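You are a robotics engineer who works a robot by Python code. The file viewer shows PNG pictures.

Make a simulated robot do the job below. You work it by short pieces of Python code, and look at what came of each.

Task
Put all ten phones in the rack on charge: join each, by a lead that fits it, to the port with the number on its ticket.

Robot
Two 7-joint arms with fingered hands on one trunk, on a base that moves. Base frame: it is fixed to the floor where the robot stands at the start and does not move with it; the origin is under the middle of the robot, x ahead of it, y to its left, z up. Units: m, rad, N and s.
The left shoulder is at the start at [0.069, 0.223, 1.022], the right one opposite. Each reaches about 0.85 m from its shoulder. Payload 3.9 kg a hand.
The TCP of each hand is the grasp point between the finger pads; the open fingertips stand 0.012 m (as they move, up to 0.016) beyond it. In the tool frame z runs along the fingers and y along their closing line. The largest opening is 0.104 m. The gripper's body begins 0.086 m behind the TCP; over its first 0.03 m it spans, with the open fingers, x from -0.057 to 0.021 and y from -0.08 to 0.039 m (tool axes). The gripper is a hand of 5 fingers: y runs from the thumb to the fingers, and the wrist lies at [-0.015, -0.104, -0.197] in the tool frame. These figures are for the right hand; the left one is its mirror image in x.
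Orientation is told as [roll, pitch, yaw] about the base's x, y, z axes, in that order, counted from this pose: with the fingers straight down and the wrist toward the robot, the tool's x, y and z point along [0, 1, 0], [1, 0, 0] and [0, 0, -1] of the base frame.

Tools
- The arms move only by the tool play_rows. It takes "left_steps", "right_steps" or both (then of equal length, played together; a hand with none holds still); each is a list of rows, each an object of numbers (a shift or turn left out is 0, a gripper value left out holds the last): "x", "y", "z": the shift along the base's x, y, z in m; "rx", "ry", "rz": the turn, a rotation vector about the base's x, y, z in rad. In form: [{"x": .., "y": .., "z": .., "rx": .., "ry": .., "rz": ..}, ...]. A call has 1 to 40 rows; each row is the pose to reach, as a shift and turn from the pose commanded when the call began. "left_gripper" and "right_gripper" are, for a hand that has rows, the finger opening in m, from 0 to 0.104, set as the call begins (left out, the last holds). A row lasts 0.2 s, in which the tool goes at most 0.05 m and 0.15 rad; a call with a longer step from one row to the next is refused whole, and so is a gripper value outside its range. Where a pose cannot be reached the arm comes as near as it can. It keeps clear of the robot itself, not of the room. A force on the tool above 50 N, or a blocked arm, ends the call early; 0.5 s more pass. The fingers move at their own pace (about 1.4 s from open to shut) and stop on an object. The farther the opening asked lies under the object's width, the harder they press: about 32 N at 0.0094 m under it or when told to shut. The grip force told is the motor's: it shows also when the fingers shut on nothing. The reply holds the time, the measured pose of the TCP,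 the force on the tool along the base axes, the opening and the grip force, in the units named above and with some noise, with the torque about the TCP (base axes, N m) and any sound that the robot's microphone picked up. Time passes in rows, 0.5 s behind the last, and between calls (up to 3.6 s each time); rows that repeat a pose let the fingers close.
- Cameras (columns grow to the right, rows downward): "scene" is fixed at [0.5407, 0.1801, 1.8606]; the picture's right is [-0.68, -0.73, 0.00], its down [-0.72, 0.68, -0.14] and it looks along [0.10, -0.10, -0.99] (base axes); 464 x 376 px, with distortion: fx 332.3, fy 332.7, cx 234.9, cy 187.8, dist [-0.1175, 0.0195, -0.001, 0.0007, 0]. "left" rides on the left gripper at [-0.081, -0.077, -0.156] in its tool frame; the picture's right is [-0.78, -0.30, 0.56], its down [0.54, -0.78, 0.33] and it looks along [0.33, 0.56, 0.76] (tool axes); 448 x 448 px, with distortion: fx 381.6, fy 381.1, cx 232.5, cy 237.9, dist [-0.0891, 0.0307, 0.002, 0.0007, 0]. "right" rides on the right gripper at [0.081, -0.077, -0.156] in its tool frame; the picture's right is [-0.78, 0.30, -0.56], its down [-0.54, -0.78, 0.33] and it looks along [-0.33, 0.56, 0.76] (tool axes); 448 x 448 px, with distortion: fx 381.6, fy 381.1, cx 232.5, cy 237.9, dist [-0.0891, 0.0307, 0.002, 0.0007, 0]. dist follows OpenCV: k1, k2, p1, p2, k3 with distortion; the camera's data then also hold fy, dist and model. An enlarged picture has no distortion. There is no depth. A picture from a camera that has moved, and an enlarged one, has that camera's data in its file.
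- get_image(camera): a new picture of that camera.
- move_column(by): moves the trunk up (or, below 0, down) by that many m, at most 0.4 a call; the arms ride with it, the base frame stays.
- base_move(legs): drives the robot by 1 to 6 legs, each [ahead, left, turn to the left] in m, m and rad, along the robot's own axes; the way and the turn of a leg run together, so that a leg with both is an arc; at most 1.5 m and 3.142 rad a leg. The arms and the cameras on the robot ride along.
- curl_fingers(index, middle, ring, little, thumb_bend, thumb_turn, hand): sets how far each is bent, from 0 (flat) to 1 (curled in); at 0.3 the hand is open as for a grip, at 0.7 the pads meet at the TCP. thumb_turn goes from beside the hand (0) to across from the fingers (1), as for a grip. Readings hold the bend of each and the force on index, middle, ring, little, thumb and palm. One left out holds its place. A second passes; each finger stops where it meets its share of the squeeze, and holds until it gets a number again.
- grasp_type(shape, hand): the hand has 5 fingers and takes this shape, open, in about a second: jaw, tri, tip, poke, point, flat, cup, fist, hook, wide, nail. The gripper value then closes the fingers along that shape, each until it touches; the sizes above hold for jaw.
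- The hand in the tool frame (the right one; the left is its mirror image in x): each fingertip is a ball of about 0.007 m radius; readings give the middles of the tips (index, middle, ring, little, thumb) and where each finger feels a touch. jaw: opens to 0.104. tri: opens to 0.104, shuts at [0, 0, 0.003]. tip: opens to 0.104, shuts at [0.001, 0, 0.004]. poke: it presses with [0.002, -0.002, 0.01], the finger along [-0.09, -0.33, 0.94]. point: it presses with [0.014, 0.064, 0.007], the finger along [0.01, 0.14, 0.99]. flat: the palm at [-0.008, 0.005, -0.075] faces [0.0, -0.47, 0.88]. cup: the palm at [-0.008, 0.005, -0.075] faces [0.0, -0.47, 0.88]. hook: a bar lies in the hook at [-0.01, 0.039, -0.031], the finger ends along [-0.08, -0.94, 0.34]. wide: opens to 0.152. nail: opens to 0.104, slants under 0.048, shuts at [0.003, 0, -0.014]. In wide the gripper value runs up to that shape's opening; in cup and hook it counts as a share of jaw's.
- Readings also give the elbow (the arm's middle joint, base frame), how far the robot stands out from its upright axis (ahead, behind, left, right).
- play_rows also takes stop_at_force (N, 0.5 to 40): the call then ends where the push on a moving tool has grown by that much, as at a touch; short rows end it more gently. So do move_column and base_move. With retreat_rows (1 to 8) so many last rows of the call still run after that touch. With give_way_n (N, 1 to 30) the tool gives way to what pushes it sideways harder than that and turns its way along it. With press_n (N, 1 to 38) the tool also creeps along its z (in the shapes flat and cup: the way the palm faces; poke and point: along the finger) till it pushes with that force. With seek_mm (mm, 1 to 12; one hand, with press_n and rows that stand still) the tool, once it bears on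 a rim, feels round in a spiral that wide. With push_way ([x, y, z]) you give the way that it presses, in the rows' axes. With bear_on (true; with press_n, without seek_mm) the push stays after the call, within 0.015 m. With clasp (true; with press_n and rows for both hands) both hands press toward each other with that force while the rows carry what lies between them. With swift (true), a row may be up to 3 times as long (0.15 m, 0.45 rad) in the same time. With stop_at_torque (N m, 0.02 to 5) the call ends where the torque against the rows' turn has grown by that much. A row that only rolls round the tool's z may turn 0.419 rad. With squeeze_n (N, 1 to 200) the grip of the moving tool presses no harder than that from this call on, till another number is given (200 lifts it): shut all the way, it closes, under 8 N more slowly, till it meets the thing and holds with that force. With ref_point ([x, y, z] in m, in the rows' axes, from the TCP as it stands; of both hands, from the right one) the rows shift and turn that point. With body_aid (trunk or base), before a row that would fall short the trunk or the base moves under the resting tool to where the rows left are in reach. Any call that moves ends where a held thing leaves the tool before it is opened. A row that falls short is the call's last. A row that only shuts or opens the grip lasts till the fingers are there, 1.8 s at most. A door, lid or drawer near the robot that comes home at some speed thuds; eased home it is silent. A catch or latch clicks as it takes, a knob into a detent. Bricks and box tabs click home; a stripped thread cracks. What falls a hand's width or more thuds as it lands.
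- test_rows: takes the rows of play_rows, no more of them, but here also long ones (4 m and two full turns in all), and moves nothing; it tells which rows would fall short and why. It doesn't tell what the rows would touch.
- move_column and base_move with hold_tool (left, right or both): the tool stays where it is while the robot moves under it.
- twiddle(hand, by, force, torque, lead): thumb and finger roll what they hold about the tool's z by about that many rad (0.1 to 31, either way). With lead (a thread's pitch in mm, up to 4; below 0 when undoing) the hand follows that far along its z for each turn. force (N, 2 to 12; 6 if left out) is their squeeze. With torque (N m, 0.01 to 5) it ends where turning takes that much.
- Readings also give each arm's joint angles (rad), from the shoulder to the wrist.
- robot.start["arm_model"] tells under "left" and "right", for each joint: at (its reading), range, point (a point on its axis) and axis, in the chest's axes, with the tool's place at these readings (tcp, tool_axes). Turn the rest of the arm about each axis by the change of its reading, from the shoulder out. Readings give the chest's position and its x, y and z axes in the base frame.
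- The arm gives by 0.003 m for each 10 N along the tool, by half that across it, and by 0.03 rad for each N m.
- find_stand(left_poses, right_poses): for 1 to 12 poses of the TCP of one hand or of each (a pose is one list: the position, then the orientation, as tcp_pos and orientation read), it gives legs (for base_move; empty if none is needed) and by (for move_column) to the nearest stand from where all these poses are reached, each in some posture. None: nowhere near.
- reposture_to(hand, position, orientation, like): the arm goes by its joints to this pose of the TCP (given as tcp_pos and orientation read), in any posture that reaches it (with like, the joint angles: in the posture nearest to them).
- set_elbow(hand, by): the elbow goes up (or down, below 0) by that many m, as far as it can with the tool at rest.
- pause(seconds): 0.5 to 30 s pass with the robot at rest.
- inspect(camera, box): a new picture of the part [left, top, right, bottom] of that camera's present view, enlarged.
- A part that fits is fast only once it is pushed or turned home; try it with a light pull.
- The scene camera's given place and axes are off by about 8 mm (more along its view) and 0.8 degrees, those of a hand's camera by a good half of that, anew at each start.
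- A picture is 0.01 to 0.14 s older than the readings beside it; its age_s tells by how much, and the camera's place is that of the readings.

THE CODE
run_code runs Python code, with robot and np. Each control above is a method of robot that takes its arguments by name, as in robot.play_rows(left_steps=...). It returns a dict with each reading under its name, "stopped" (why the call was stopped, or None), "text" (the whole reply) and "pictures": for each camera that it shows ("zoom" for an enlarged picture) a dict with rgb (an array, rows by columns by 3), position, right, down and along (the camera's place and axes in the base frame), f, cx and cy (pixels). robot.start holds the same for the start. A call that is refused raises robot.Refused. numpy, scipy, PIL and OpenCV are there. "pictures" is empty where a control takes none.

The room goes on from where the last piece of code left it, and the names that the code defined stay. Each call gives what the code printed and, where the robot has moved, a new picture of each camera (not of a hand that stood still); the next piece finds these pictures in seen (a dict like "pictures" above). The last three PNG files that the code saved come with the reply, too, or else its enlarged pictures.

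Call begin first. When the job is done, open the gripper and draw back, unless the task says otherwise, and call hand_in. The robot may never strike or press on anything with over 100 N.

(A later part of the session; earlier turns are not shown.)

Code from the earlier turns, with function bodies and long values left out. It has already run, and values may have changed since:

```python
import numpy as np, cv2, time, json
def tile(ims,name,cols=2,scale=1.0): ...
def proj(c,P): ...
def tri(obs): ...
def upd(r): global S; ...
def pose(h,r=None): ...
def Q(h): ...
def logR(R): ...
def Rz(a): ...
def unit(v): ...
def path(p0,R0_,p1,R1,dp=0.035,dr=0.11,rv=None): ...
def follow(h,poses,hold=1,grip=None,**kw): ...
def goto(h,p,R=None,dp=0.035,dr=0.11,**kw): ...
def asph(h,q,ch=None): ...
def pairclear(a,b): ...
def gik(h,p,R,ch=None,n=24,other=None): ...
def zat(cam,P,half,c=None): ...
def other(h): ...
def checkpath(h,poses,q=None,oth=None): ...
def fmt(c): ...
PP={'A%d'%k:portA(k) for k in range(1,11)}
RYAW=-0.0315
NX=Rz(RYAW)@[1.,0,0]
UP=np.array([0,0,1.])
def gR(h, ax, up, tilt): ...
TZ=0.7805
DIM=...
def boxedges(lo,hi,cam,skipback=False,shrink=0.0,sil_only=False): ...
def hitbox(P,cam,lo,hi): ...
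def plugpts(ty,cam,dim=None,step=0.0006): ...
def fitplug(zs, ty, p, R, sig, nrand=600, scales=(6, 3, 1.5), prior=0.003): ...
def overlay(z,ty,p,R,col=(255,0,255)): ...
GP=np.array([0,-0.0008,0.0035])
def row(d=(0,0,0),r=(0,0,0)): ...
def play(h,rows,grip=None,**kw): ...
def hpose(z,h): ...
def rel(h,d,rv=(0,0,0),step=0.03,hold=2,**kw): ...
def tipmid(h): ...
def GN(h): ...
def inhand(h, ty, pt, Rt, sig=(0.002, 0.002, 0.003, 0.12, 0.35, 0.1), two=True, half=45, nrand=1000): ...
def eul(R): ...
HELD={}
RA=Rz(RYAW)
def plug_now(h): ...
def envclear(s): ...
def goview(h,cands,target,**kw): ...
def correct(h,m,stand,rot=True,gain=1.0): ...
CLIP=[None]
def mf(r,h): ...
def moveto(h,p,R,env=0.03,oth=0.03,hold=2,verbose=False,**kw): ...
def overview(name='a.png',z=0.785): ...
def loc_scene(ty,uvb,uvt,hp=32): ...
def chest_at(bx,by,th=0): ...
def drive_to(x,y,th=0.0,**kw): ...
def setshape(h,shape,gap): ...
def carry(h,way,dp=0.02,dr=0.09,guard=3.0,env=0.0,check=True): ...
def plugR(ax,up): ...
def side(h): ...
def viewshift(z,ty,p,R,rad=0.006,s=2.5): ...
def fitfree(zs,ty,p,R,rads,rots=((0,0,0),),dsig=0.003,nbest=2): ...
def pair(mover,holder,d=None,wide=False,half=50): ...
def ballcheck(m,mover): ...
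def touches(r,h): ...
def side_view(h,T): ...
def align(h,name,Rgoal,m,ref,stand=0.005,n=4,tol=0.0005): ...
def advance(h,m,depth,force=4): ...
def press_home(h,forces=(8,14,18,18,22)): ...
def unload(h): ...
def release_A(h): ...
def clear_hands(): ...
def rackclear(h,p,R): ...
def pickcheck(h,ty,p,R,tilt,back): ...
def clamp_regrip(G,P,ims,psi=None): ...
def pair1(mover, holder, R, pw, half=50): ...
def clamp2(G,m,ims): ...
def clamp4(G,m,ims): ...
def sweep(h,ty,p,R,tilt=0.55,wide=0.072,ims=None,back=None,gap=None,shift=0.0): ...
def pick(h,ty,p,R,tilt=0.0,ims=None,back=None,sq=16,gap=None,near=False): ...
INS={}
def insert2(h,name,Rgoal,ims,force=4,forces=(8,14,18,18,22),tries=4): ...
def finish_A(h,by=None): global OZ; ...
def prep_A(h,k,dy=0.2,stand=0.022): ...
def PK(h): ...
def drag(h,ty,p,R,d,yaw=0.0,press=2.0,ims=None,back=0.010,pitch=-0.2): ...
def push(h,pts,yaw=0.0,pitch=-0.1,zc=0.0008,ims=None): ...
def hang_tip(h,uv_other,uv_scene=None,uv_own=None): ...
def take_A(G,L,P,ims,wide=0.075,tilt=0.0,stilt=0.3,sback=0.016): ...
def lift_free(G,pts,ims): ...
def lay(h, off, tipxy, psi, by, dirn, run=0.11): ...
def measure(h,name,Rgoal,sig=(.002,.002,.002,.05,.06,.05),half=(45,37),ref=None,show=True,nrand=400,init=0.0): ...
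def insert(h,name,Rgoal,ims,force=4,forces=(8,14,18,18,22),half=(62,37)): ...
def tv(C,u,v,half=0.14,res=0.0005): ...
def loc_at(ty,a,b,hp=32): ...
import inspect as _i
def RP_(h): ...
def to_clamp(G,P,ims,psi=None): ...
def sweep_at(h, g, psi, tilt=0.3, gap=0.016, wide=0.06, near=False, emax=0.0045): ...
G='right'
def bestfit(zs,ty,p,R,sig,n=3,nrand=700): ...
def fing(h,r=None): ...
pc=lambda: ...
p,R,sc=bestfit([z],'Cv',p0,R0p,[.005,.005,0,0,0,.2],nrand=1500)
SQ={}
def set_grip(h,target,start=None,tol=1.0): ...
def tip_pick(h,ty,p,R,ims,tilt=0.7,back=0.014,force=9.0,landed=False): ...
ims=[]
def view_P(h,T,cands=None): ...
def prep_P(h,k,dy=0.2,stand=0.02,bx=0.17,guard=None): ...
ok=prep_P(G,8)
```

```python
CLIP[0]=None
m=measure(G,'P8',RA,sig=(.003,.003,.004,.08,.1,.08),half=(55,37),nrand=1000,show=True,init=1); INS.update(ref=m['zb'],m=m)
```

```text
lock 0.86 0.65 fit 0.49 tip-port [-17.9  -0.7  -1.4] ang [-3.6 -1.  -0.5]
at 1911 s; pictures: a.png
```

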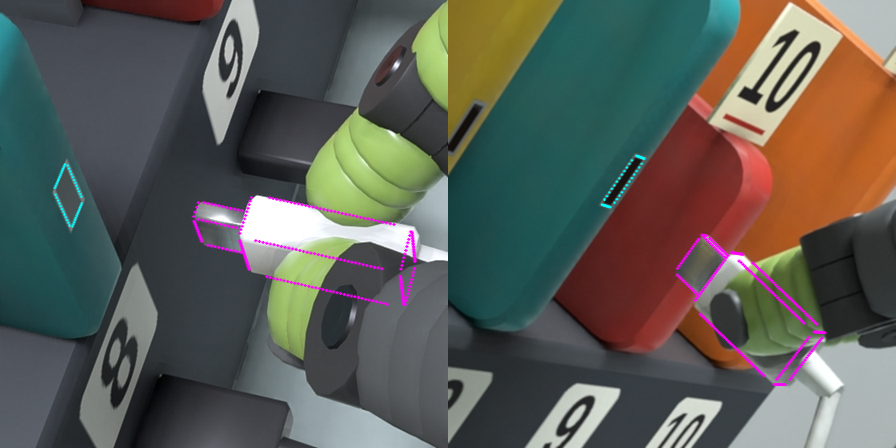

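```python
correct(G,m,0.005); ims=[]
ok=insert2(G,'P8',RA,ims,force=3,forces=(4,6,8),tries=3); print(ok); fing(G); tile(ims,'a.png',2,1)
```

```text
lock 0.76 0.99 fit 0.50 tip-port [-5.9  0.4 -0.6] ang [ 0.6 -0.7 -1.5]
  advance stopped in row 11 (r [-2.1 -1.3  0.2] []
lock 0.26 0.99 fit 0.37 tip-port [ 2.2 -2.2 -1. ] ang [-0.3  2.2  0.8]
  press 4 [ -25.  -181.4  919.4] [-3.1 -0.6  0.4] 0.0006 []
  press 6 [ -24.3 -181.2  919.3] [-4.9 -0.3  1.1] 0.0011 []
  press 8 [ -22.4 -181.8  918.7] [-6.8  0.2  1.5] 0.0008 []
lock 0.28 0.99 fit 0.33 tip-port [ 3.8 -2.2 -0.4] ang [ 1.2  3.9 -2.9]
False
   gap 0.8 grip 19.9 idx [0.9 6.7 4.7] th [ 0.4 -7.4  3.2] F 19.6 20.0 touch (array([1.1, 2.6, 3.4]), array([ 1.4, -3. ,  2.5])) [-6.8  0.2  1.5]
at 1922 s; pictures: scene, right, a.png
```

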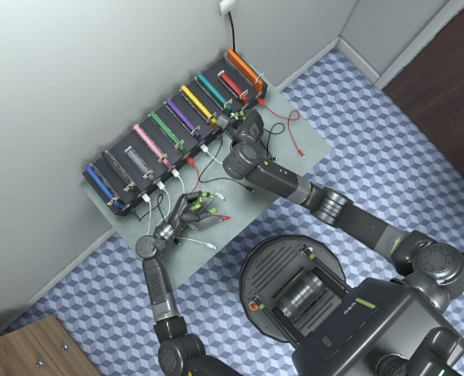

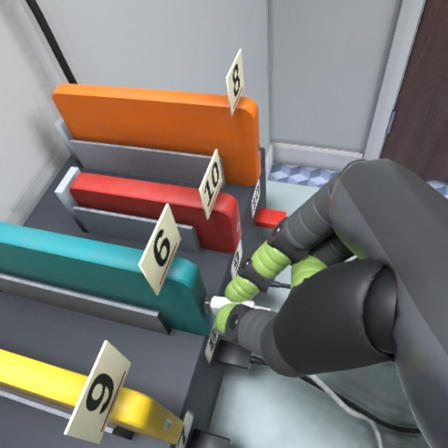

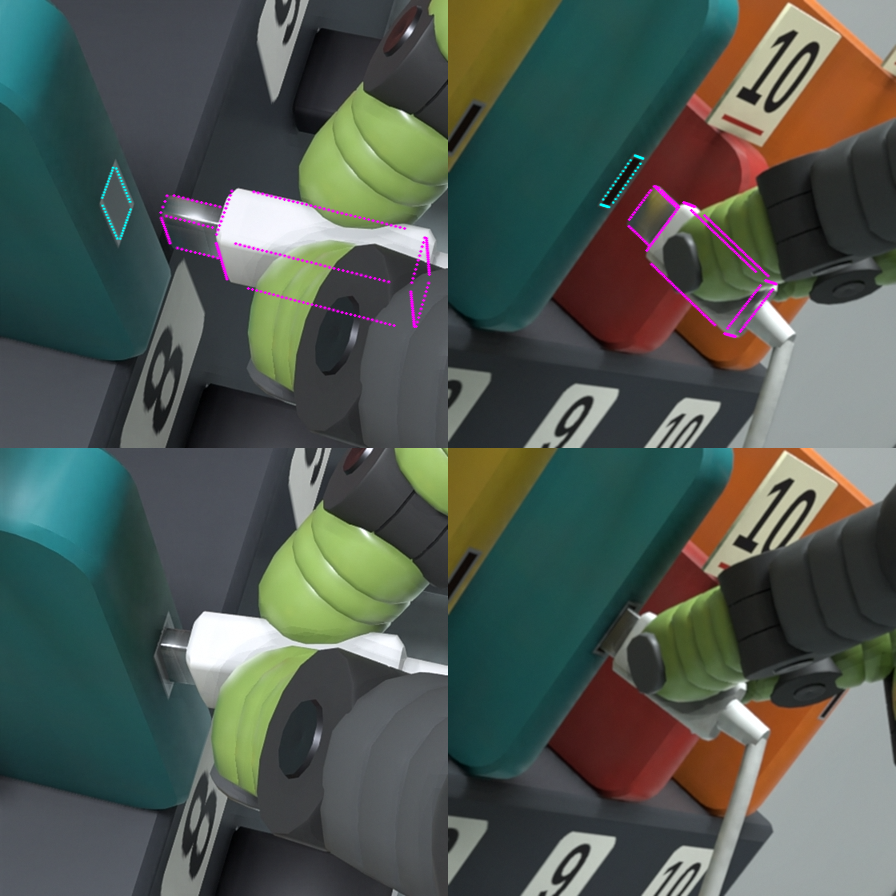

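```python
snd=press_home(G,(10,12,14)); fing(G)
m=measure(G,'P8',RA,ref=INS['ref'],sig=(.003,.002,.002,.05,.07,.05),nrand=800,show=False); tile([m['za']['rgb'],m['zb']['rgb']],'a.png',2,1)
```

```text
press 10 [ -21.  -181.7  921.1] [-8.2  0.1  1.7] 0.0008 []
  press 12 [ -18.  -181.9  920.5] [-9.3  0.5  1.2] 0.0008 ['heard: snap']
   gap 0.8 grip 19.7 idx [0.9 6.7 4.7] th [ 0.4 -8.2  3.3] F 19.5 20.7 touch (array([1. , 3.5, 3.4]), array([ 0.1, -3. ,  2.9])) [-9.3  0.5  1.2]
lock 0.18 0.99 fit 0.28 tip-port [ 6.6 -0.9  0.2] ang [ 1.6  2.4 -2.4]
at 1927 s; pictures: scene, right, a.png
```

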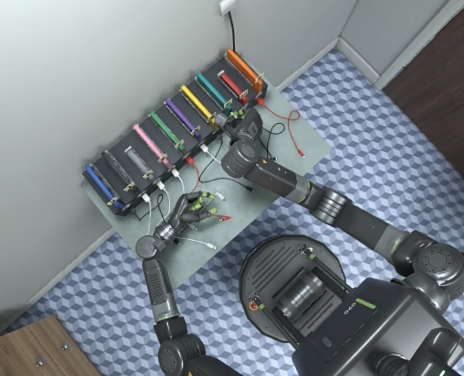

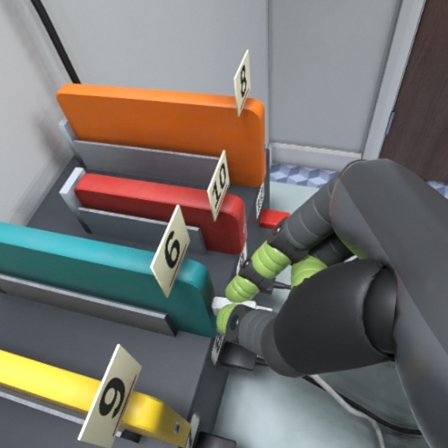

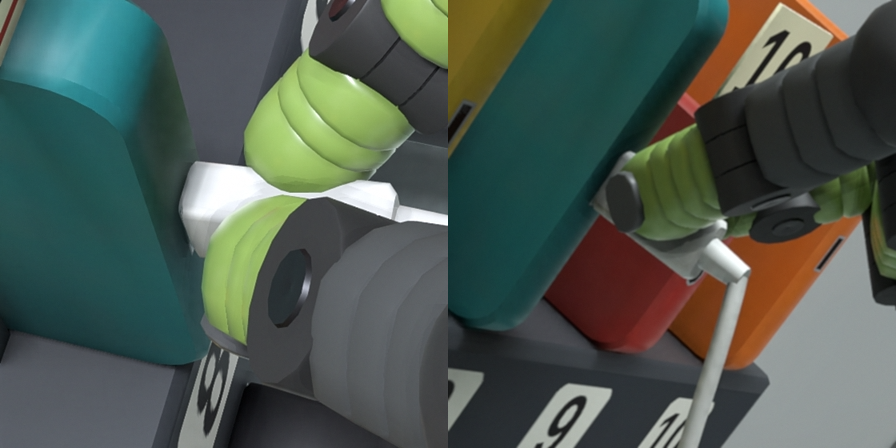

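```python
release_A(G); rel(G,[-0.04,0,0.04])
z=zat('left',PP['P8']-0.012*NX,37); clear_hands(); im,OZ=overview(); tile([z],'b.png',1,1)
```

```text
released at [-1.1  0.2 -0.4] []
parked True [ 0.99  1.82 -0.97  2.1   1.72 -0.84 -0.04] [-0.15  1.09  0.68  2.11  1.39 -1.55 -0.08]
at 1944 s; pictures: scene, right, left, a.png, b.png
```

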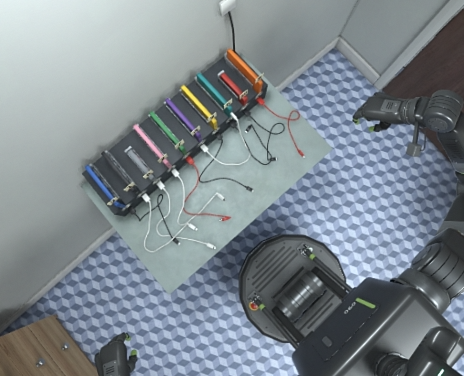

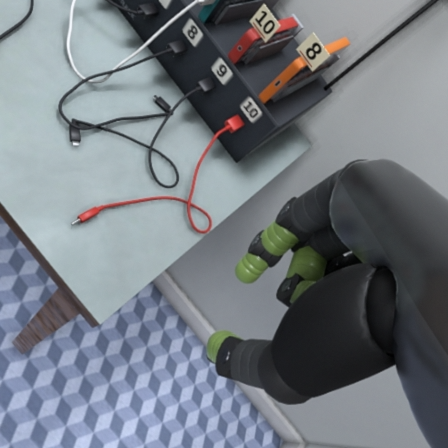

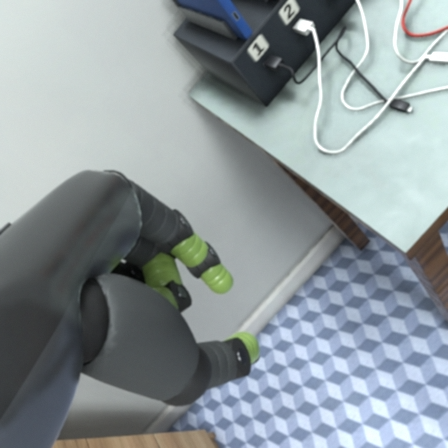

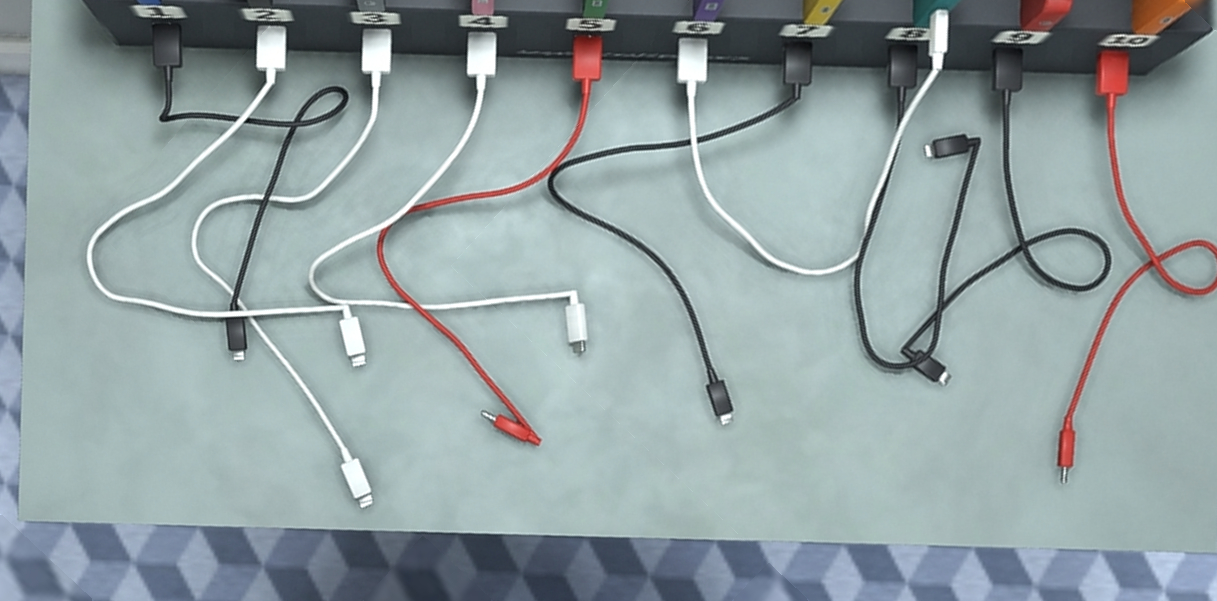

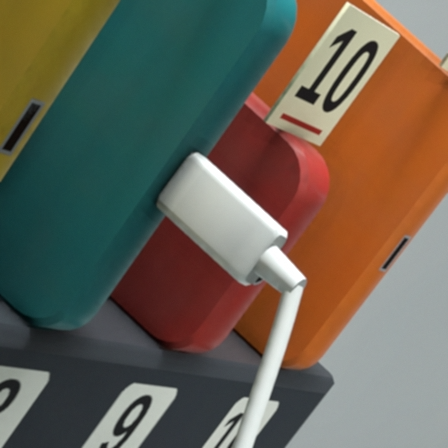

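```python
TT=0.7
def hand_pose(T,p,R,ty,off):
    n=side(T)*R[:,1]*np.sign(R[2,2]); RT=gR(T,R[:,0],n,TT)
    return p-HB[ty]*R[:,0]-off*RT[:,2]-RT@GP,RT
HB={'M':0.015,'C':0.0158,'B':0.0165}; FB={'M':0.0052,'C':0.0055,'B':0.006}
P0_=np.array([0.605,0.03,TZ+0.0035])
for dy in (0.0,0.08,0.15,0.22):
  for bx in (0.12,0.18):
    ch=chest_at(bx,P0_[1]+dy,0)
    o=[k for k in gik('right',P0_+[0,0,0.006]-gR('right',Rz(0.15)[:,0],UP,0)@GN('right'),gR('right',Rz(0.15)[:,0],UP,0),ch,n=10) if k['q'][5]<0]
    print('pick',bx,dy,[(round(k['m'],2),round(k['env'],2),round(k['body'],2),k['q'].round(1).tolist()) for k in o[:1]])
for psi in (-0.35,0,0.3):
  for dy in (-0.15,-0.05,0.05,0.15):
    P=np.array([0.72,0.1,0.915]); R=Rz(psi); ch=chest_at(0.17,P[1]+dy,0)
    Rg=gR('right',-R[:,0],UP,0); pg=P-0.005*R[:,0]+[0,0,0.0056]-Rg@GN('right')
    og=[k for k in gik('right',pg,Rg,ch,n=10) if k['q'][5]<0]
    pT,RT=hand_pose('left',P,R,'M',0); ot=[k for k in gik('left',pT,RT,ch,n=14) if k['q'][5]<0 and k['q'][6]>0]
    if og and ot:
        sg,st=asph('right',og[0]['q'],ch),asph('left',ot[0]['q'],ch)
        print(psi,dy,'G %.2f'%og[0]['m'],og[0]['q'].round(1),'env %.3f'%envclear(sg),'T %.2f'%ot[0]['m'],ot[0]['q'].round(1),'env %.3f'%envclear(st),'clear %.3f'%pairclear(sg[:-1][np.r_[0:7,9,12:24]],st[:-1][np.r_[0:7,9,12:24]]))
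    else: print(psi,dy,len(og),len(ot))
```

```text
pick 0.12 0.0 [(0.25, 0.17, 0.16, [1.4, -0.2, -2.0, 1.0, 1.3, -1.7, 2.7])]
pick 0.18 0.0 []
pick 0.12 0.08 [(0.28, 0.17, 0.19, [1.4, 0.1, -1.9, 1.3, 1.2, -1.7, 2.7])]
pick 0.18 0.08 []
pick 0.12 0.15 [(0.28, 0.17, 0.22, [1.4, 0.3, -1.9, 1.4, 1.1, -1.7, 2.7])]
pick 0.18 0.15 [(0.17, 0.17, 0.2, [1.4, 0.4, -1.9, 1.7, 1.1, -1.8, 2.8])]
pick 0.12 0.22 [(0.31, 0.17, 0.23, [1.4, 0.5, -1.9, 1.5, 1.0, -1.7, 2.6])]
pick 0.18 0.22 [(0.05, 0.11, -0.06, [0.2, -0.4, -0.0, 1.8, -1.0, -1.8, 1.2])]
-0.35 -0.15 G 0.34 [ 1.2 -0.1 -1.1  1.   1.2 -1.1 -0.3] env 0.052 T 0.85 [ 0.9  0.9 -1.1  1.6  1.9 -0.8  2.2] env 0.078 clear 0.032
-0.35 -0.05 G 0.68 [ 1.5  0.3 -1.7  1.3  1.7 -0.8 -0.3] env 0.052 T 0.59 [ 1.2  0.8 -1.5  1.7  1.9 -0.5  2.4] env 0.078 clear 0.032
-0.35 0.05 G 0.78 [ 1.1  0.4 -1.   1.4  1.4 -1.2 -0.5] env 0.052 T 0.44 [ 0.5  0.  -0.3  1.6  0.9 -1.4  2.4] env 0.078 clear 0.032
-0.35 0.15 G 0.75 [ 1.1  0.6 -0.9  1.4  1.5 -1.3 -0.6] env 0.052 T 0.29 [ 1.7  0.1 -2.3  1.5 -1.9 -0.   0.6] env 0.078 clear 0.032
0 -0.15 G 0.28 [ 1.4 -0.1 -1.3  0.7  1.6 -1.1 -0.9] env 0.054 T 0.53 [ 0.3  0.2  0.1  1.9  0.9 -1.5  2.4] env 0.078 clear 0.032
0 -0.05 G 0.53 [ 1.2  0.1 -1.   1.   1.4 -1.3 -0.8] env 0.054 T 0.31 [ 0.3 -0.1 -0.   1.9  0.6 -1.5  2.5] env 0.078 clear 0.032
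0 0.05 G 0.84 [ 1.4  0.4 -1.4  1.2  1.9 -1.2 -0.9] env 0.054 T 0.23 [ 0.3 -0.2 -0.3  1.8  0.4 -1.3  2.6] env 0.078 clear 0.032
0 0.15 G 0.51 [ 1.1  0.5 -0.8  1.2  1.6 -1.5 -1.1] env 0.054 T 0.07 [ 0.4 -0.3 -0.4  1.6  0.2 -1.2  2.7] env 0.078 clear 0.032
0.3 -0.15 0 0
0.3 -0.05 G 0.44 [ 1.3  0.  -1.1  0.8  1.6 -1.4 -1.2] env 0.060 T 0.20 [ 0.2 -0.2 -0.1  2.   0.2 -1.4  2.7] env 0.078 clear 0.032
0.3 0.05 G 0.60 [ 1.4  0.3 -1.3  1.   1.9 -1.4 -1.3] env 0.060 T 0.11 [ 0.2 -0.3 -0.4  1.8  0.  -1.2  2.9] env 0.078 clear 0.032
0.3 0.15 2 0
at 1944 s; pictures: none, as the robot has not moved
```

```python
def hover_nail(h,ty,p,R,flip=True,hz=0.02):
    ax=R[:,0]*(-1 if flip else 1); Rg=gR(h,ax,UP,0); g=p-FB[ty]*R[:,0]; g[2]=TZ+0.0095
    c=rackclear(h,g-Rg@GN(h),Rg)[0]
    if c<0.008: print('too near the rack',c); return None
    setshape(h,'nail',DIM[ty][1]+0.01)
    if np.linalg.norm((pose(h)[0]-(g-Rg@GN(h)))[:2])>0.03 or np.linalg.norm(logR(Rg@pose(h)[1].T))>0.5:
        if moveto(h,g-Rg@GN(h)+[0,0,0.06],Rg) is None: return None
    goto(h,g-Rg@GN(h)+[0,0,hz],Rg,hold=4)
    z=zat(h,p-0.011*R[:,0],50); p,R,sc=bestfit([z],ty,p,R,[.005,.005,0,0,0,.15],n=2,nrand=1200); ph,Rh=hpose(z,h)
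    print('  fit %.2f'%sc,p,'psi %.0f'%np.degrees(np.arctan2(R[1,0],R[0,0])),'tips',(R.T@(ph+Rh@GN(h)-p)*1e3).round(1),Q(h).round(2))
    return p,R,overlay(z,ty,p,R),z,sc
L=loc_scene('M',(720,398),(726,423)); G='right'
drive_to(0.13,0.2)
H_=hover_nail(G,'M',L[0],L[1]); tile([L[2],H_[3]['rgb'],H_[2]],'a.png',3,1)
```

```text
M [0.6109 0.0352 0.7838] psi -162 fit 0.76
base [0.1364, 0.1992, 0.012]
  fit 0.57 [0.614  0.0362 0.7838] psi -161 tips [-1.6  1.  27.3] [ 1.19  0.44 -1.55  1.6   0.76 -1.92  2.41]
at 1955 s; pictures: scene, right, left, a.png
```

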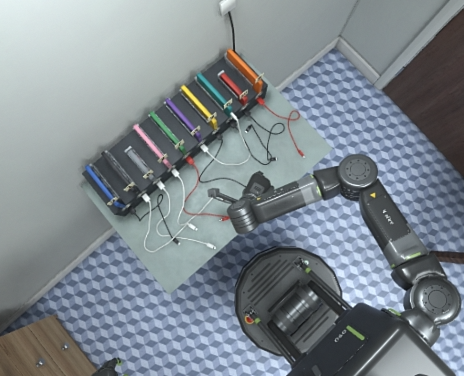

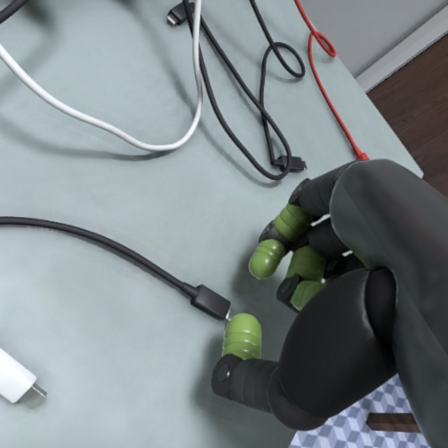

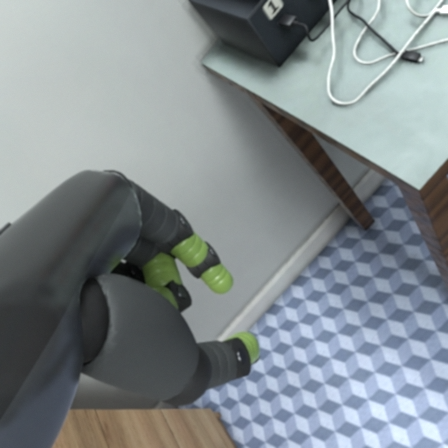

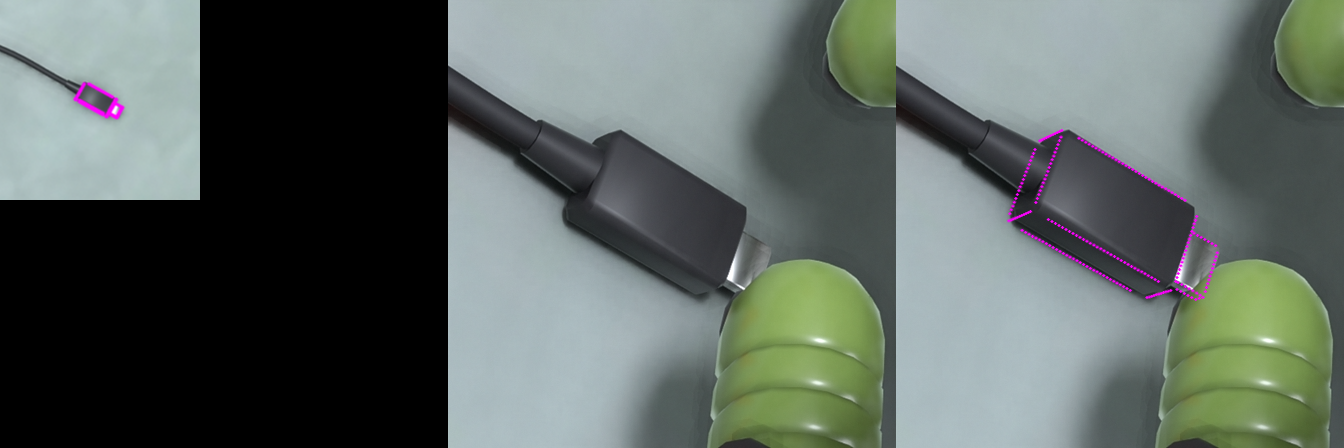

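```python
def nail_pick(h,ty,p,R,ims,back=None,sq=6,lat=0.0,emax=0.003):
    back=FB[ty] if back is None else back; Gn=GN(h); zt=TZ+0.0095; landed=False
    for k in range(4):
        z=zat(h,p-0.011*R[:,0],50); ph,Rh=hpose(z,h)
        p,R,sc=bestfit([z],ty,p,R,[.003,.003,0,0,0,.08],n=2); t=R.T@(ph+Rh@Gn-p); im=overlay(z,ty,p,R)
        yv=Rh[:,1]; dyaw=(np.arctan2(R[1,1],R[0,1])-np.arctan2(yv[1],yv[0])+np.pi/2)%np.pi-np.pi/2
        print('  fit %.2f'%sc,'tips in plug frame',(t*1e3).round(1),'dyaw %.1f'%np.degrees(dyaw))
        if sc<0.3: ims.append(im); return False
        d=R@[-back-t[0],(0 if landed else lat)-t[1],0]
        if landed and abs(back+t[0])<0.0013 and abs(t[1]-lat)<0.002: break
        if k==3: ims.append(im); return False
        hz=(ph+Rh@Gn)[2]-zt
        if hz<0.002: rel(h,[0,0,0.004],hold=1)
        rel(h,d*(0.9 if landed else 1)-[0,0,max(hz-0.012,0)],[0,0,dyaw if abs(dyaw)>0.05 else 0],hold=3)
        r=upd(robot.play_rows(**{h+'_steps':[row([0,0,-0.002*k]) for k in range(1,14)]},stop_at_force=2.0))
        ph,Rh=pose(h); e=(ph+Rh@Gn)[2]-zt; print('  touch %.1f'%(e*1e3),bool(r['stopped'])); landed=True
        if not r['stopped'] or e>emax: ims.append(zat(h,p,60)); return False
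    ims.append(im)
    r=play(h,[row()]*6,grip=0.0,squeeze_n=sq,press_n=3,push_way=[0,0,-1]); fing(h); SQ[h]=sq
    ph,Rh=pose(h); Rt0=Rh.T@R; pt0=Gn+Rt0@[-t[0],0,DIM[ty][2]/2-0.009]; pt0[1]+=tipmid(h)[1]-Gn[1]
    r=rel(h,[0,0,0.008],step=0.004,hold=2); fing(h)
    if r['stopped'] or touches(r,h) is None: return False
    ph,Rh=pose(h); z=zat(h,ph+Rh@(pt0-0.011*Rt0[:,0]),45); ph,Rh=hpose(z,h)
    p,R,sc=fitplug([z],ty,ph+Rh@pt0,Rh@Rt0,(.002,.0015,.0015,.1,.15,.1),nrand=900); ims.append(overlay(z,ty,p,R))
    pt,Rt=Rh.T@(p-ph),Rh.T@R; print('  in hand',(Rt0.T@(pt-pt0)*1e3).round(1),eul(Rt0.T@Rt),'fit %.2f'%sc)
    HELD[h]=dict(ty=ty,pt=pt,Rt=Rt,pt0=pt0,Rt0=Rt0); return True
ims=[]; ok=nail_pick(G,'M',H_[0],H_[1],ims); print(ok); tile(ims,'a.png',2,1)
```

```text
fit 0.57 tips in plug frame [-1.6  1.1 27.3] dyaw 1.4
  touch -1.8 True
  fit 0.64 tips in plug frame [-3.  -0.5  4. ] dyaw 1.3
  touch -1.6 True
  fit 0.62 tips in plug frame [-5.2  0.1  4.1] dyaw 1.2
   gap 6.5 grip 6.2 idx [  4.3   9.1 -13.9] th [  3.5 -13.  -14.6] F 7.3 5.4 touch (array([ 3.4,  6. , -8.6]), array([  2.3,  -7. , -12.5])) [-0.2 -0.2  3.5]
   gap 6.0 grip 5.7 idx [  3.7   8.8 -12.7] th [  3.5 -13.  -14.6] F 4.5 4.6 touch (array([  2.5,   3.9, -11.6]), array([  1.4,  -6.8, -12.9])) [-0.2  0.3  0.3]
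  in hand [ 0.7 -0.3  0.5] [-0.  -3.3 -3.1] fit 0.32
True
at 1964 s; pictures: scene, right, a.png
```

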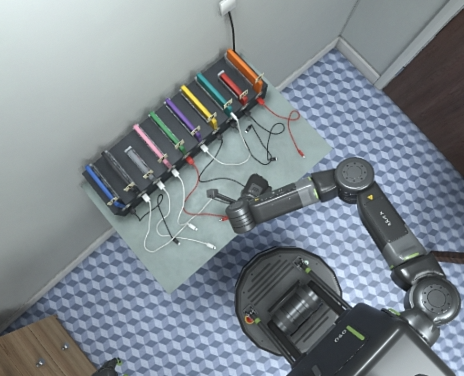

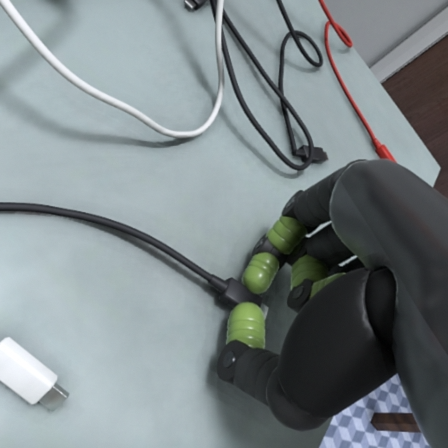

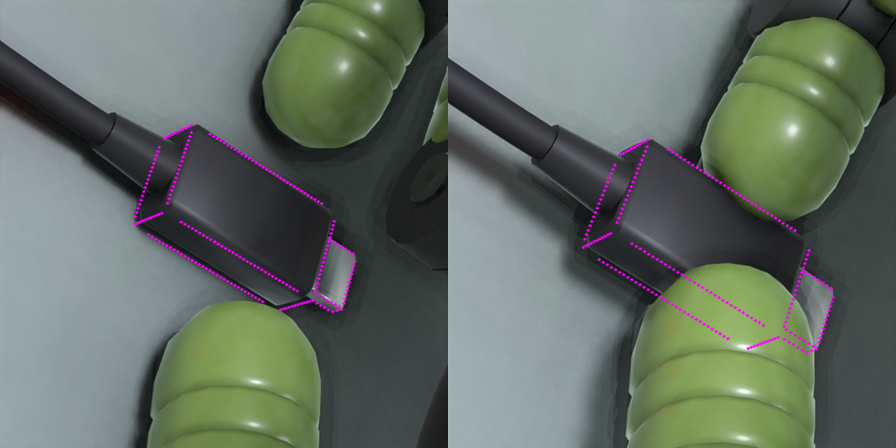

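```python
def to_hand(G,P,ims,psi=None,by=None,bx=0.17):
    T=other(G); ty=HELD[G]['ty']; s=side(G); psi=0.35*s if psi is None else psi; P=np.array(P,float)
    p0,Rp=plug_now(G); a0=np.arctan2(Rp[1,0],Rp[0,0])
    # turn the way that keeps the hand's camera side within its range
    cd=lambda a: (np.arctan2(*(Rz(a-a0)@pose(G)[1][:,0]*-s)[[1,0]])*-s+0.9)%(2*np.pi)-0.9
    da=(cd(psi)-cd(a0))*-s
    way=[(p0+[0,0,0.025],Rp),(np.r_[p0[:2]*0.85+0.15*P[:2],max(p0[2],0.865)],Rz(a0+da*0.35)),(np.r_[p0[:2]*0.55+0.45*P[:2],P[2]-0.01],Rz(a0+da*0.75)),(P,Rz(a0+da))]
    if carry(G,way,guard=3.0) is None: return None
    if drive_to(bx,P[1]+s*0.12 if by is None else by,hold_tool=G) is None: return None
    fing(G)
    return approach(G,ims)
def approach(G,ims):
    T=other(G); ty=HELD[G]['ty']
    if touches(S,G) is None: print('lost'); return None
    setshape(T,'tip',0.018)
    pT,RT=hand_pose(T,*plug_now(G),ty,0.09)
    if moveto(T,pT,RT,oth=0.025) is None: return None
    print('  T',Q(T).round(2)); 
    if Q(T)[5]>0 or Q(T)[6]<0: print('other branch')
    goto(T,*hand_pose(T,*plug_now(G),ty,0.032),hold=4)
    m=pair(T,G,wide=True); ims+=m['ims']; return m
ims=[]; m=to_hand(G,[0.72,0.08,0.915],ims); print(m is not None)
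if ims: tile(ims,'a.png',2,1)
```

```text
carry err 0.0001 m 0.25 env 0.016 arm 0.163 body 0.213 oth 0.413 n 31 q [ 1.37  0.54 -1.34  1.12  1.83 -1.12 -0.78]
  F [ 0.1  0.  -0.2] gap 0.0055 grip 5.7 [ 1.459  0.555 -1.504  1.133  1.951 -1.052 -0.796] []
base [0.1672, -0.0386, 0.017]
   gap 4.1 grip 5.7 idx [  3.7   7.8 -13. ] th [  2.9 -13.5 -13.8] F 5.2 5.0 touch (array([ 0.2,  3.4, -7.9]), array([-2. , -7. , -6.7])) [-0.1 -0.3 -0.1]
  T [ 0.82  1.09 -0.98  1.64  2.02 -0.87  2.05]
  fit 0.32 views differ [-1.9  4.7 -4.6] rot [  3.6 -22.5   5.8] left tips in plug frame [-27.2  25.1  13.5]
True
at 1988 s; pictures: scene, right, left, a.png
```

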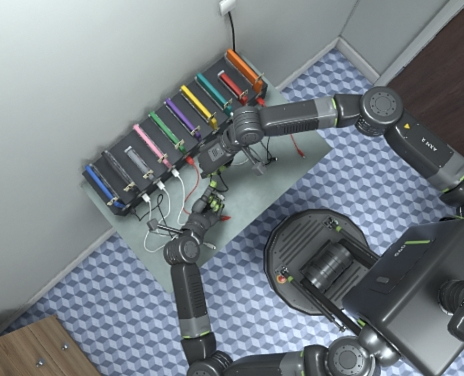

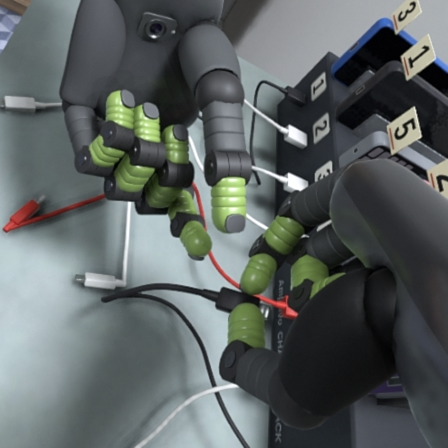

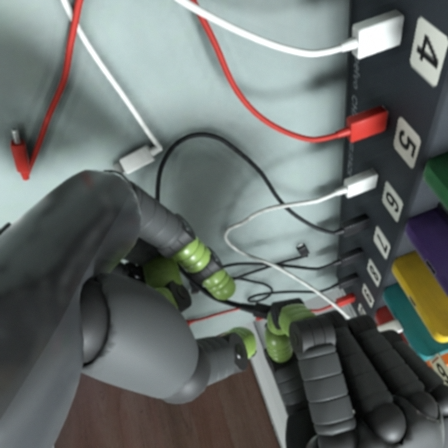

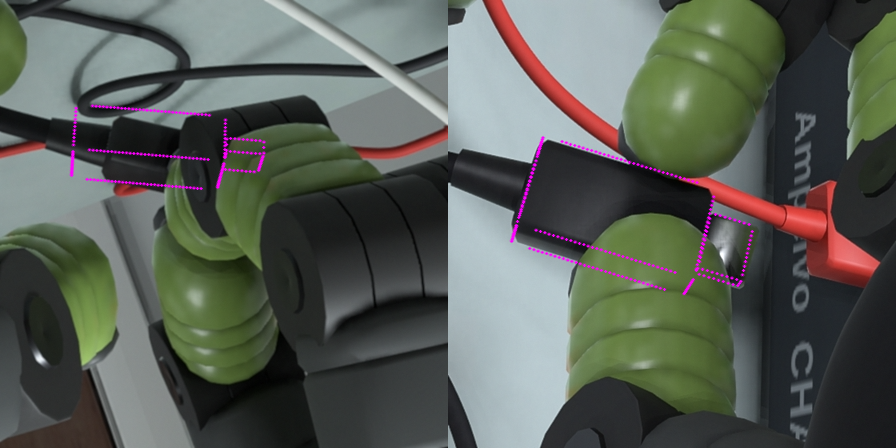

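```python
_pp0=plugpts
REL=[0.009,0.0026,0.0018]
def plugpts(ty,cam,dim=None,step=0.0006):
    L,W,T,l,w,t=DIM[ty] if dim is None else dim
    blo,bhi=np.array([-L,-W/2,-T/2]),np.array([0,W/2,T/2]); mlo,mhi=np.array([0,-w/2,-t/2]),np.array([l,w/2,t/2])
    X=np.array([1.,0,0]); e=unit(np.cross(X,cam)); f=np.cross(e,X)
    E=[k+(0,) for k in boxedges(blo,bhi,cam,shrink=0.0003 if ty!='B' else 0.0005)]
    if ty=='B':
        for s in (-1,1): E.append((s*w/2*e,X*l+s*w/2*e,1.0,1))
        sg=-1 if cam[0]>0 else 1; A=np.linspace(-1.2,1.2,3)
        for a0,a1 in zip(A[:-1],A[1:]): E.append((X*l+w/2*(np.sin(a0)*e+sg*np.cos(a0)*f),X*l+w/2*(np.sin(a1)*e+sg*np.cos(a1)*f),1.0,1))
    else: E+=[k+(1,) for k in boxedges(mlo,mhi,cam,True,shrink=0.0001)]
    if ty!='A' and REL:
        for s in (-1,1): E.append((-X*L+s*REL[1]*e,-X*(L+REL[0])+s*REL[2]*e,0.6,2))
    P=[];D=[];Wt=[];PT_=[]
    for p,q,wt,pt in E:
        n=max(2,int(np.linalg.norm(q-p)/step)); ts=np.linspace(0.12,0.88,n)[:,None]; pts=p+(q-p)*ts
        ok=~(hitbox(pts,cam,blo+3e-4,bhi-3e-4) if pt else hitbox(pts,cam,mlo+2e-4,mhi-2e-4))
        P.append(pts[ok]);D.append(np.tile(unit(q-p),(ok.sum(),1)));Wt.append(np.full(ok.sum(),wt*(2.0 if pt else 1)));PT_.append(np.full(ok.sum(),int(pt==1)))
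    return np.vstack(P),np.vstack(D),np.concatenate(Wt),np.concatenate(PT_)
a=overlay(H_[3],'M',H_[0],H_[1])
zs=m['zs']
Pe,e1=tri([(zs[0],(48,133)),(zs[1],(4,168))]); Pb,e2=tri([(zs[0],(108,146)),(zs[1],(77,183))]); print(Pe,Pb,e1,e2,unit(Pb-Pe),np.linalg.norm(Pb-Pe))
print(plug_now(G)); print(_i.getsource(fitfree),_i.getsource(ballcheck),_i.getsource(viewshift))
big=lambda z,c,s=2: cv2.resize(cv2.getRectSubPix((255*(z['rgb']/255.)**0.6).astype(np.uint8),(224,224),c),None,fx=s,fy=s,interpolation=cv2.INTER_CUBIC)
tile([a,big(zs[0],(130,150)),(255*(zs[1]['rgb']/255.)**0.6).astype(np.uint8)],'a.png',3,1)
```

```text
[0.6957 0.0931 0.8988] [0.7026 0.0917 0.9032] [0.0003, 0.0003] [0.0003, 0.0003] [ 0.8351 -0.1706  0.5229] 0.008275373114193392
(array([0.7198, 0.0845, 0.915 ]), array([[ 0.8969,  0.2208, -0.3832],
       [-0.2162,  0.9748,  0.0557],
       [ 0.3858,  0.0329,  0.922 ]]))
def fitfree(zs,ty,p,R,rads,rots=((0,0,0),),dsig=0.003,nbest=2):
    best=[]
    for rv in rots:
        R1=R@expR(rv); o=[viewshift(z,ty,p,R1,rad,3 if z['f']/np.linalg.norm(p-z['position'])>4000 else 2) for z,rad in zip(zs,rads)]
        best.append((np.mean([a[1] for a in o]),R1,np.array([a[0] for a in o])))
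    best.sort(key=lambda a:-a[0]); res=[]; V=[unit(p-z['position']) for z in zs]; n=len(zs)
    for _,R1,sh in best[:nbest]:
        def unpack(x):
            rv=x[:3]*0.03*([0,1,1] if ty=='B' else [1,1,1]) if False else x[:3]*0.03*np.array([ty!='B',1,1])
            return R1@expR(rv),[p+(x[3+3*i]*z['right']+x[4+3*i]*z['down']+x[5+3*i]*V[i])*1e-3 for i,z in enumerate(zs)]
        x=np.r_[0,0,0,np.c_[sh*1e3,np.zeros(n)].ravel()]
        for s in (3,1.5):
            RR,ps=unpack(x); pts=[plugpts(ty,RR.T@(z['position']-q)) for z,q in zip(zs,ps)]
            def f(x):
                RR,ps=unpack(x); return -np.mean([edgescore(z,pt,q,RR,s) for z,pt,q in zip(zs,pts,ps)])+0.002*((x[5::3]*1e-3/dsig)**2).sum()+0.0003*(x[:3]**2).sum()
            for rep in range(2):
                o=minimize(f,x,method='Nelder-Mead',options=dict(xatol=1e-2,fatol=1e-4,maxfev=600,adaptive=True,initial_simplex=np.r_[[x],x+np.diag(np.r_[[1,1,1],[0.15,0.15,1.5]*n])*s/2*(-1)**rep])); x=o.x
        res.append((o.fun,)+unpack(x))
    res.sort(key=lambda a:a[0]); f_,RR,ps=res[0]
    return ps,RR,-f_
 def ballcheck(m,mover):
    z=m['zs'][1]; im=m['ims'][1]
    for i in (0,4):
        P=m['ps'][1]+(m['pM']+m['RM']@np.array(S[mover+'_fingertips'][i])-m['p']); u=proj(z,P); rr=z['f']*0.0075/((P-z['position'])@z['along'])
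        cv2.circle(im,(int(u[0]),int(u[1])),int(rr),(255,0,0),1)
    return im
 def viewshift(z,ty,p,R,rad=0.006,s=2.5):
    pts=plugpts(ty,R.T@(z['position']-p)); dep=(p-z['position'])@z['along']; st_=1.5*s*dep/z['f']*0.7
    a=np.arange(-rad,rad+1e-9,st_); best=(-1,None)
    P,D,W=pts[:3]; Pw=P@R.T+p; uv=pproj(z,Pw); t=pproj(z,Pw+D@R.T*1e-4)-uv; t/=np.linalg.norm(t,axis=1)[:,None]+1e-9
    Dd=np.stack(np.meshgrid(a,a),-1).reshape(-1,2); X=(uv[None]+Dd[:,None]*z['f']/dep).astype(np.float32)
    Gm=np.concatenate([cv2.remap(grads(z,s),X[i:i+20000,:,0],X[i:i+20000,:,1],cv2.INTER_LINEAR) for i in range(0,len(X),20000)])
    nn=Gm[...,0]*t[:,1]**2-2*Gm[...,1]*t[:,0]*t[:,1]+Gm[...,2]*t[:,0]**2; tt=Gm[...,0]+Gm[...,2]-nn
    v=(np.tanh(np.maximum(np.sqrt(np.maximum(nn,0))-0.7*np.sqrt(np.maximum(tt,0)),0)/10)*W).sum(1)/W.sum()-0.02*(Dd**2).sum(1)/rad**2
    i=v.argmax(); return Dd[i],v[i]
at 1988 s; pictures: a.png
```

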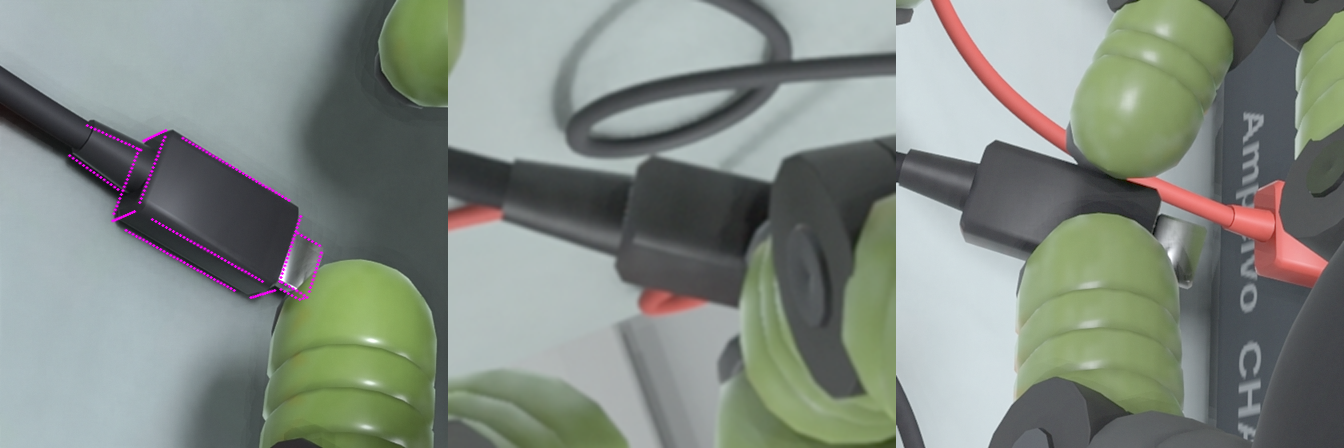

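```python
def pair2(mover,holder,p=None,R=None,rots=None,rads=(0.005,0.004),half=55):
    H=HELD[holder]; ty=H['ty']
    if p is None: p,R=plug_now(holder)
    ctr=p-0.014*R[:,0]; zs=[zat(mover,ctr,half),zat(holder,ctr,half)]; pM,RM=hpose(zs[0],mover); pH,RH=hpose(zs[1],holder)
    ps,R2,sc=fitfree(zs,ty,p,R,list(rads),rots or [(0,0,0),(0,0.1,0),(0,-0.1,0)],nbest=3)
    H['Rt']=RH.T@R2; H['pt']=RH.T@(ps[1]-pH)
    q=[a-0.015*R2[:,0] for a in ps]; v0=unit(q[0]-zs[0]['position']); v1=unit(q[1]-zs[1]['position']); M=np.eye(3)-np.outer(v1,v1); a=v0@M@v0
    t=(v0@M@(ps[1]-ps[0])/0.002**2)/(a/0.002**2+1/0.003**2); pm=ps[0]+t*v0
    rel_=R2.T@(pM+RM@GP-pm)
    print('  fit %.2f'%sc,'views differ',((ps[0]-ps[1])*1e3).round(1),'rpy',eul(R2),'%s tips in plug frame'%mover,(rel_*1e3).round(1))
    return dict(p=pm,R=R2,pM=pM,RM=RM,sc=sc,ims=[overlay(z,ty,q,R2) for z,q in zip(zs,ps)],rel=rel_,zs=zs,ps=ps)
ax=unit([0.835,-0.18,0.5]); m=pair2('left','right',Pb+0.02*ax,plugR(ax,UP),[(a,b,0) for a in (-0.3,-0.15,0,0.15,0.3) for b in (-0.1,0,0.1)])
tile([m['ims'][0],ballcheck(m,'left')],'a.png',2,1)
```

```text
fit 0.45 views differ [-3.   5.1 -1.5] rpy [ 19.8 -23.4 -10.9] left tips in plug frame [-25.8  28.5   5.8]
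at 1988 s; pictures: a.png
```

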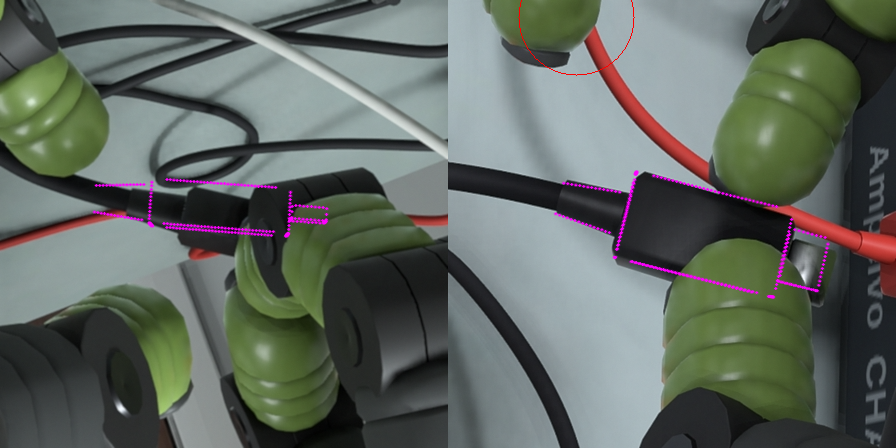

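```python
T='left'
ax=unit([0.86,-0.18,0.47]); Rp=plugR(ax,UP); pp=Pb+0.02*ax
pH,RH=hpose(zs[1],G); HELD[G].update(pt=RH.T@(pp-pH),Rt=RH.T@Rp)
pM,RM=hpose(zs[0],T); pT,RT=hand_pose(T,pp,Rp,'M',0.014); print(pT-pM,np.degrees(logR(RT@RM.T)))
p1,R1=hand_pose(T,pp,Rp,'M',0.03)
ps=path(*pose(T),p1,R1)+path(p1,R1,pT,RT); print(fmt(checkpath(T,ps)))
def views(T,G,half=55):
    p,R=plug_now(G); c=p-0.014*R[:,0]; zs=[zat(T,c,half),zat(G,c,half)]; ims=[]
    for z in zs:
        z2=dict(z); z2['rgb']=(255*(z['rgb']/255.)**0.65).astype(np.uint8); im=overlay(z2,HELD[G]['ty'],p,R)
        pM,RM=hpose(zs[0],T)
        for i in (0,4):
            P=pM+RM@np.array(S[T+'_fingertips'][i]); u=proj(z,P); cv2.circle(im,(int(u[0]),int(u[1])),int(z['f']*0.0075/((P-z['position'])@z['along'])),(255,0,0),1)
        ims.append(im)
    print('  tips in plug frame',(R.T@(pM+RM@GP-p)*1e3).round(1)); return zs,ims
r=follow(T,ps,hold=3); print(mf(r,T)); fing(G)
zs,ims=views(T,G); tile(ims,'a.png',2,1.5)
```

```text
[ 0.0089 -0.0178 -0.0118] [ -6.7575 -27.1318   7.2448]
err 0.0000 m 0.84 env 0.038 arm 0.102 body 0.239 oth 0.023 n 6 q [ 0.49  0.83 -0.76  1.65  1.93 -0.41  1.65]
[ 0.1015 -0.0468 -0.33  ]
   gap 4.7 grip 3.0 idx [  3.8   8.7 -13.6] th [  2.9 -12.  -14.5] F 2.2 2.1 touch (array([ 0.5,  4.1, -7.7]), array([-1. , -7.3, -6.8])) [ 0.1 -0.2 -0.1]
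  tips in plug frame [-25.9  12.1   1.3]
at 1990 s; pictures: scene, left, a.png
```

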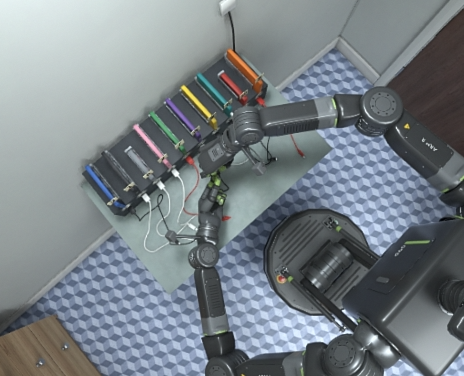

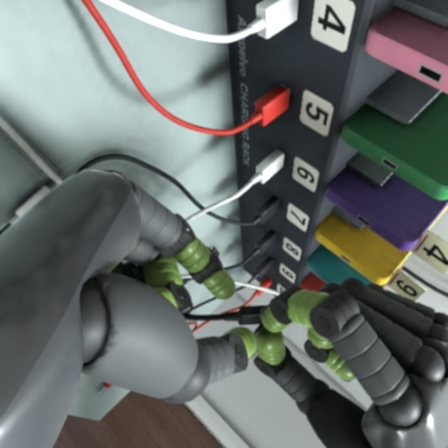

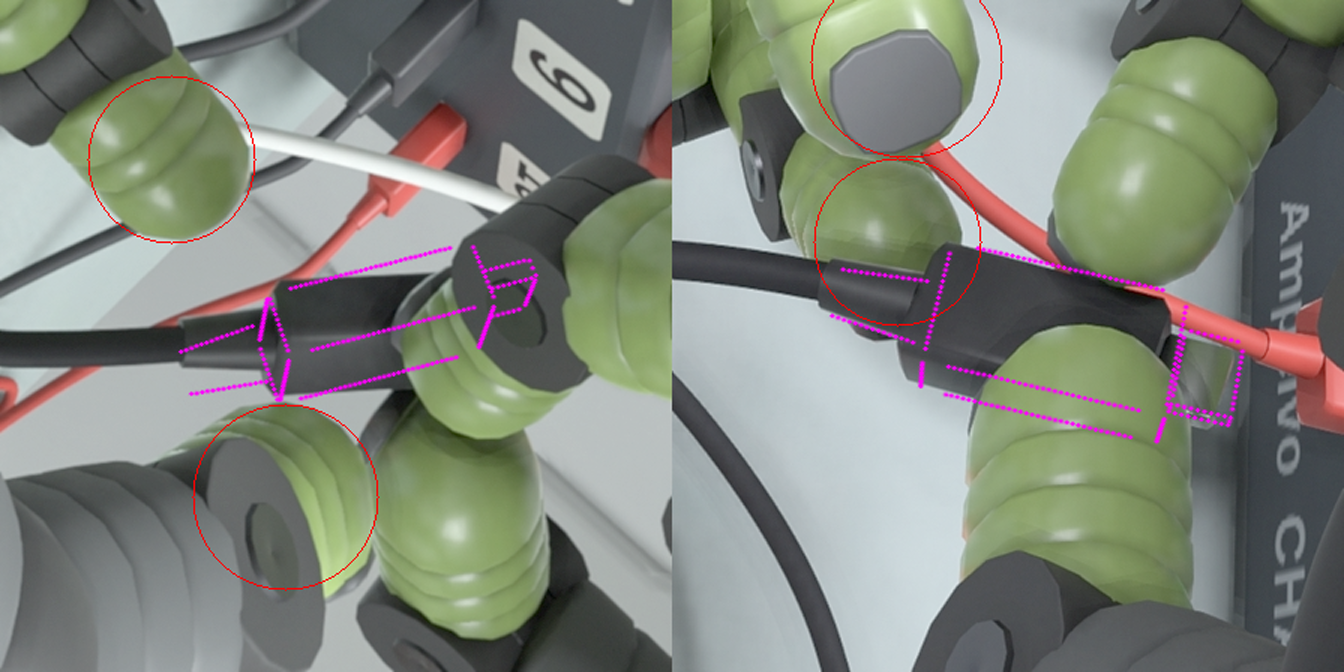

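```python
p,R=plug_now(G)
r=rel(T,R@[0.0112,-0.0122,-0.002],step=0.006,hold=2); print(mf(r,T))
zs,ims=views(T,G)
r=play(T,[row()]*6,grip=0.0,squeeze_n=6); fing(T); fing(G)
zs,ims2=views(T,G); tile(ims+ims2,'a.png',2,1.2)
```

```text
[-0.4051 -0.1628 -0.02  ]
  tips in plug frame [-13.4  -0.1  -1.3]
   gap 1.7 grip 3.5 idx [-0.5  6.6  4.7] th [  0.6 -11.1   3.4] F 2.8 4.3 touch (array([-0.9,  0.9,  3.6]), array([-0.2, -7.1,  4.7])) [-0.9 -0.2  0.2]
   gap 4.1 grip 3.1 idx [  3.6   7.7 -12.7] th [  1.7 -12.8 -15.4] F 3.9 3.3 touch (array([ 1.8,  4.2, -7.9]), array([ 0.7, -7.1, -8.7])) [ 0.9  0.1 -0.3]
  tips in plug frame [-13.5  -0.1  -1. ]
at 1993 s; pictures: scene, left, a.png
```

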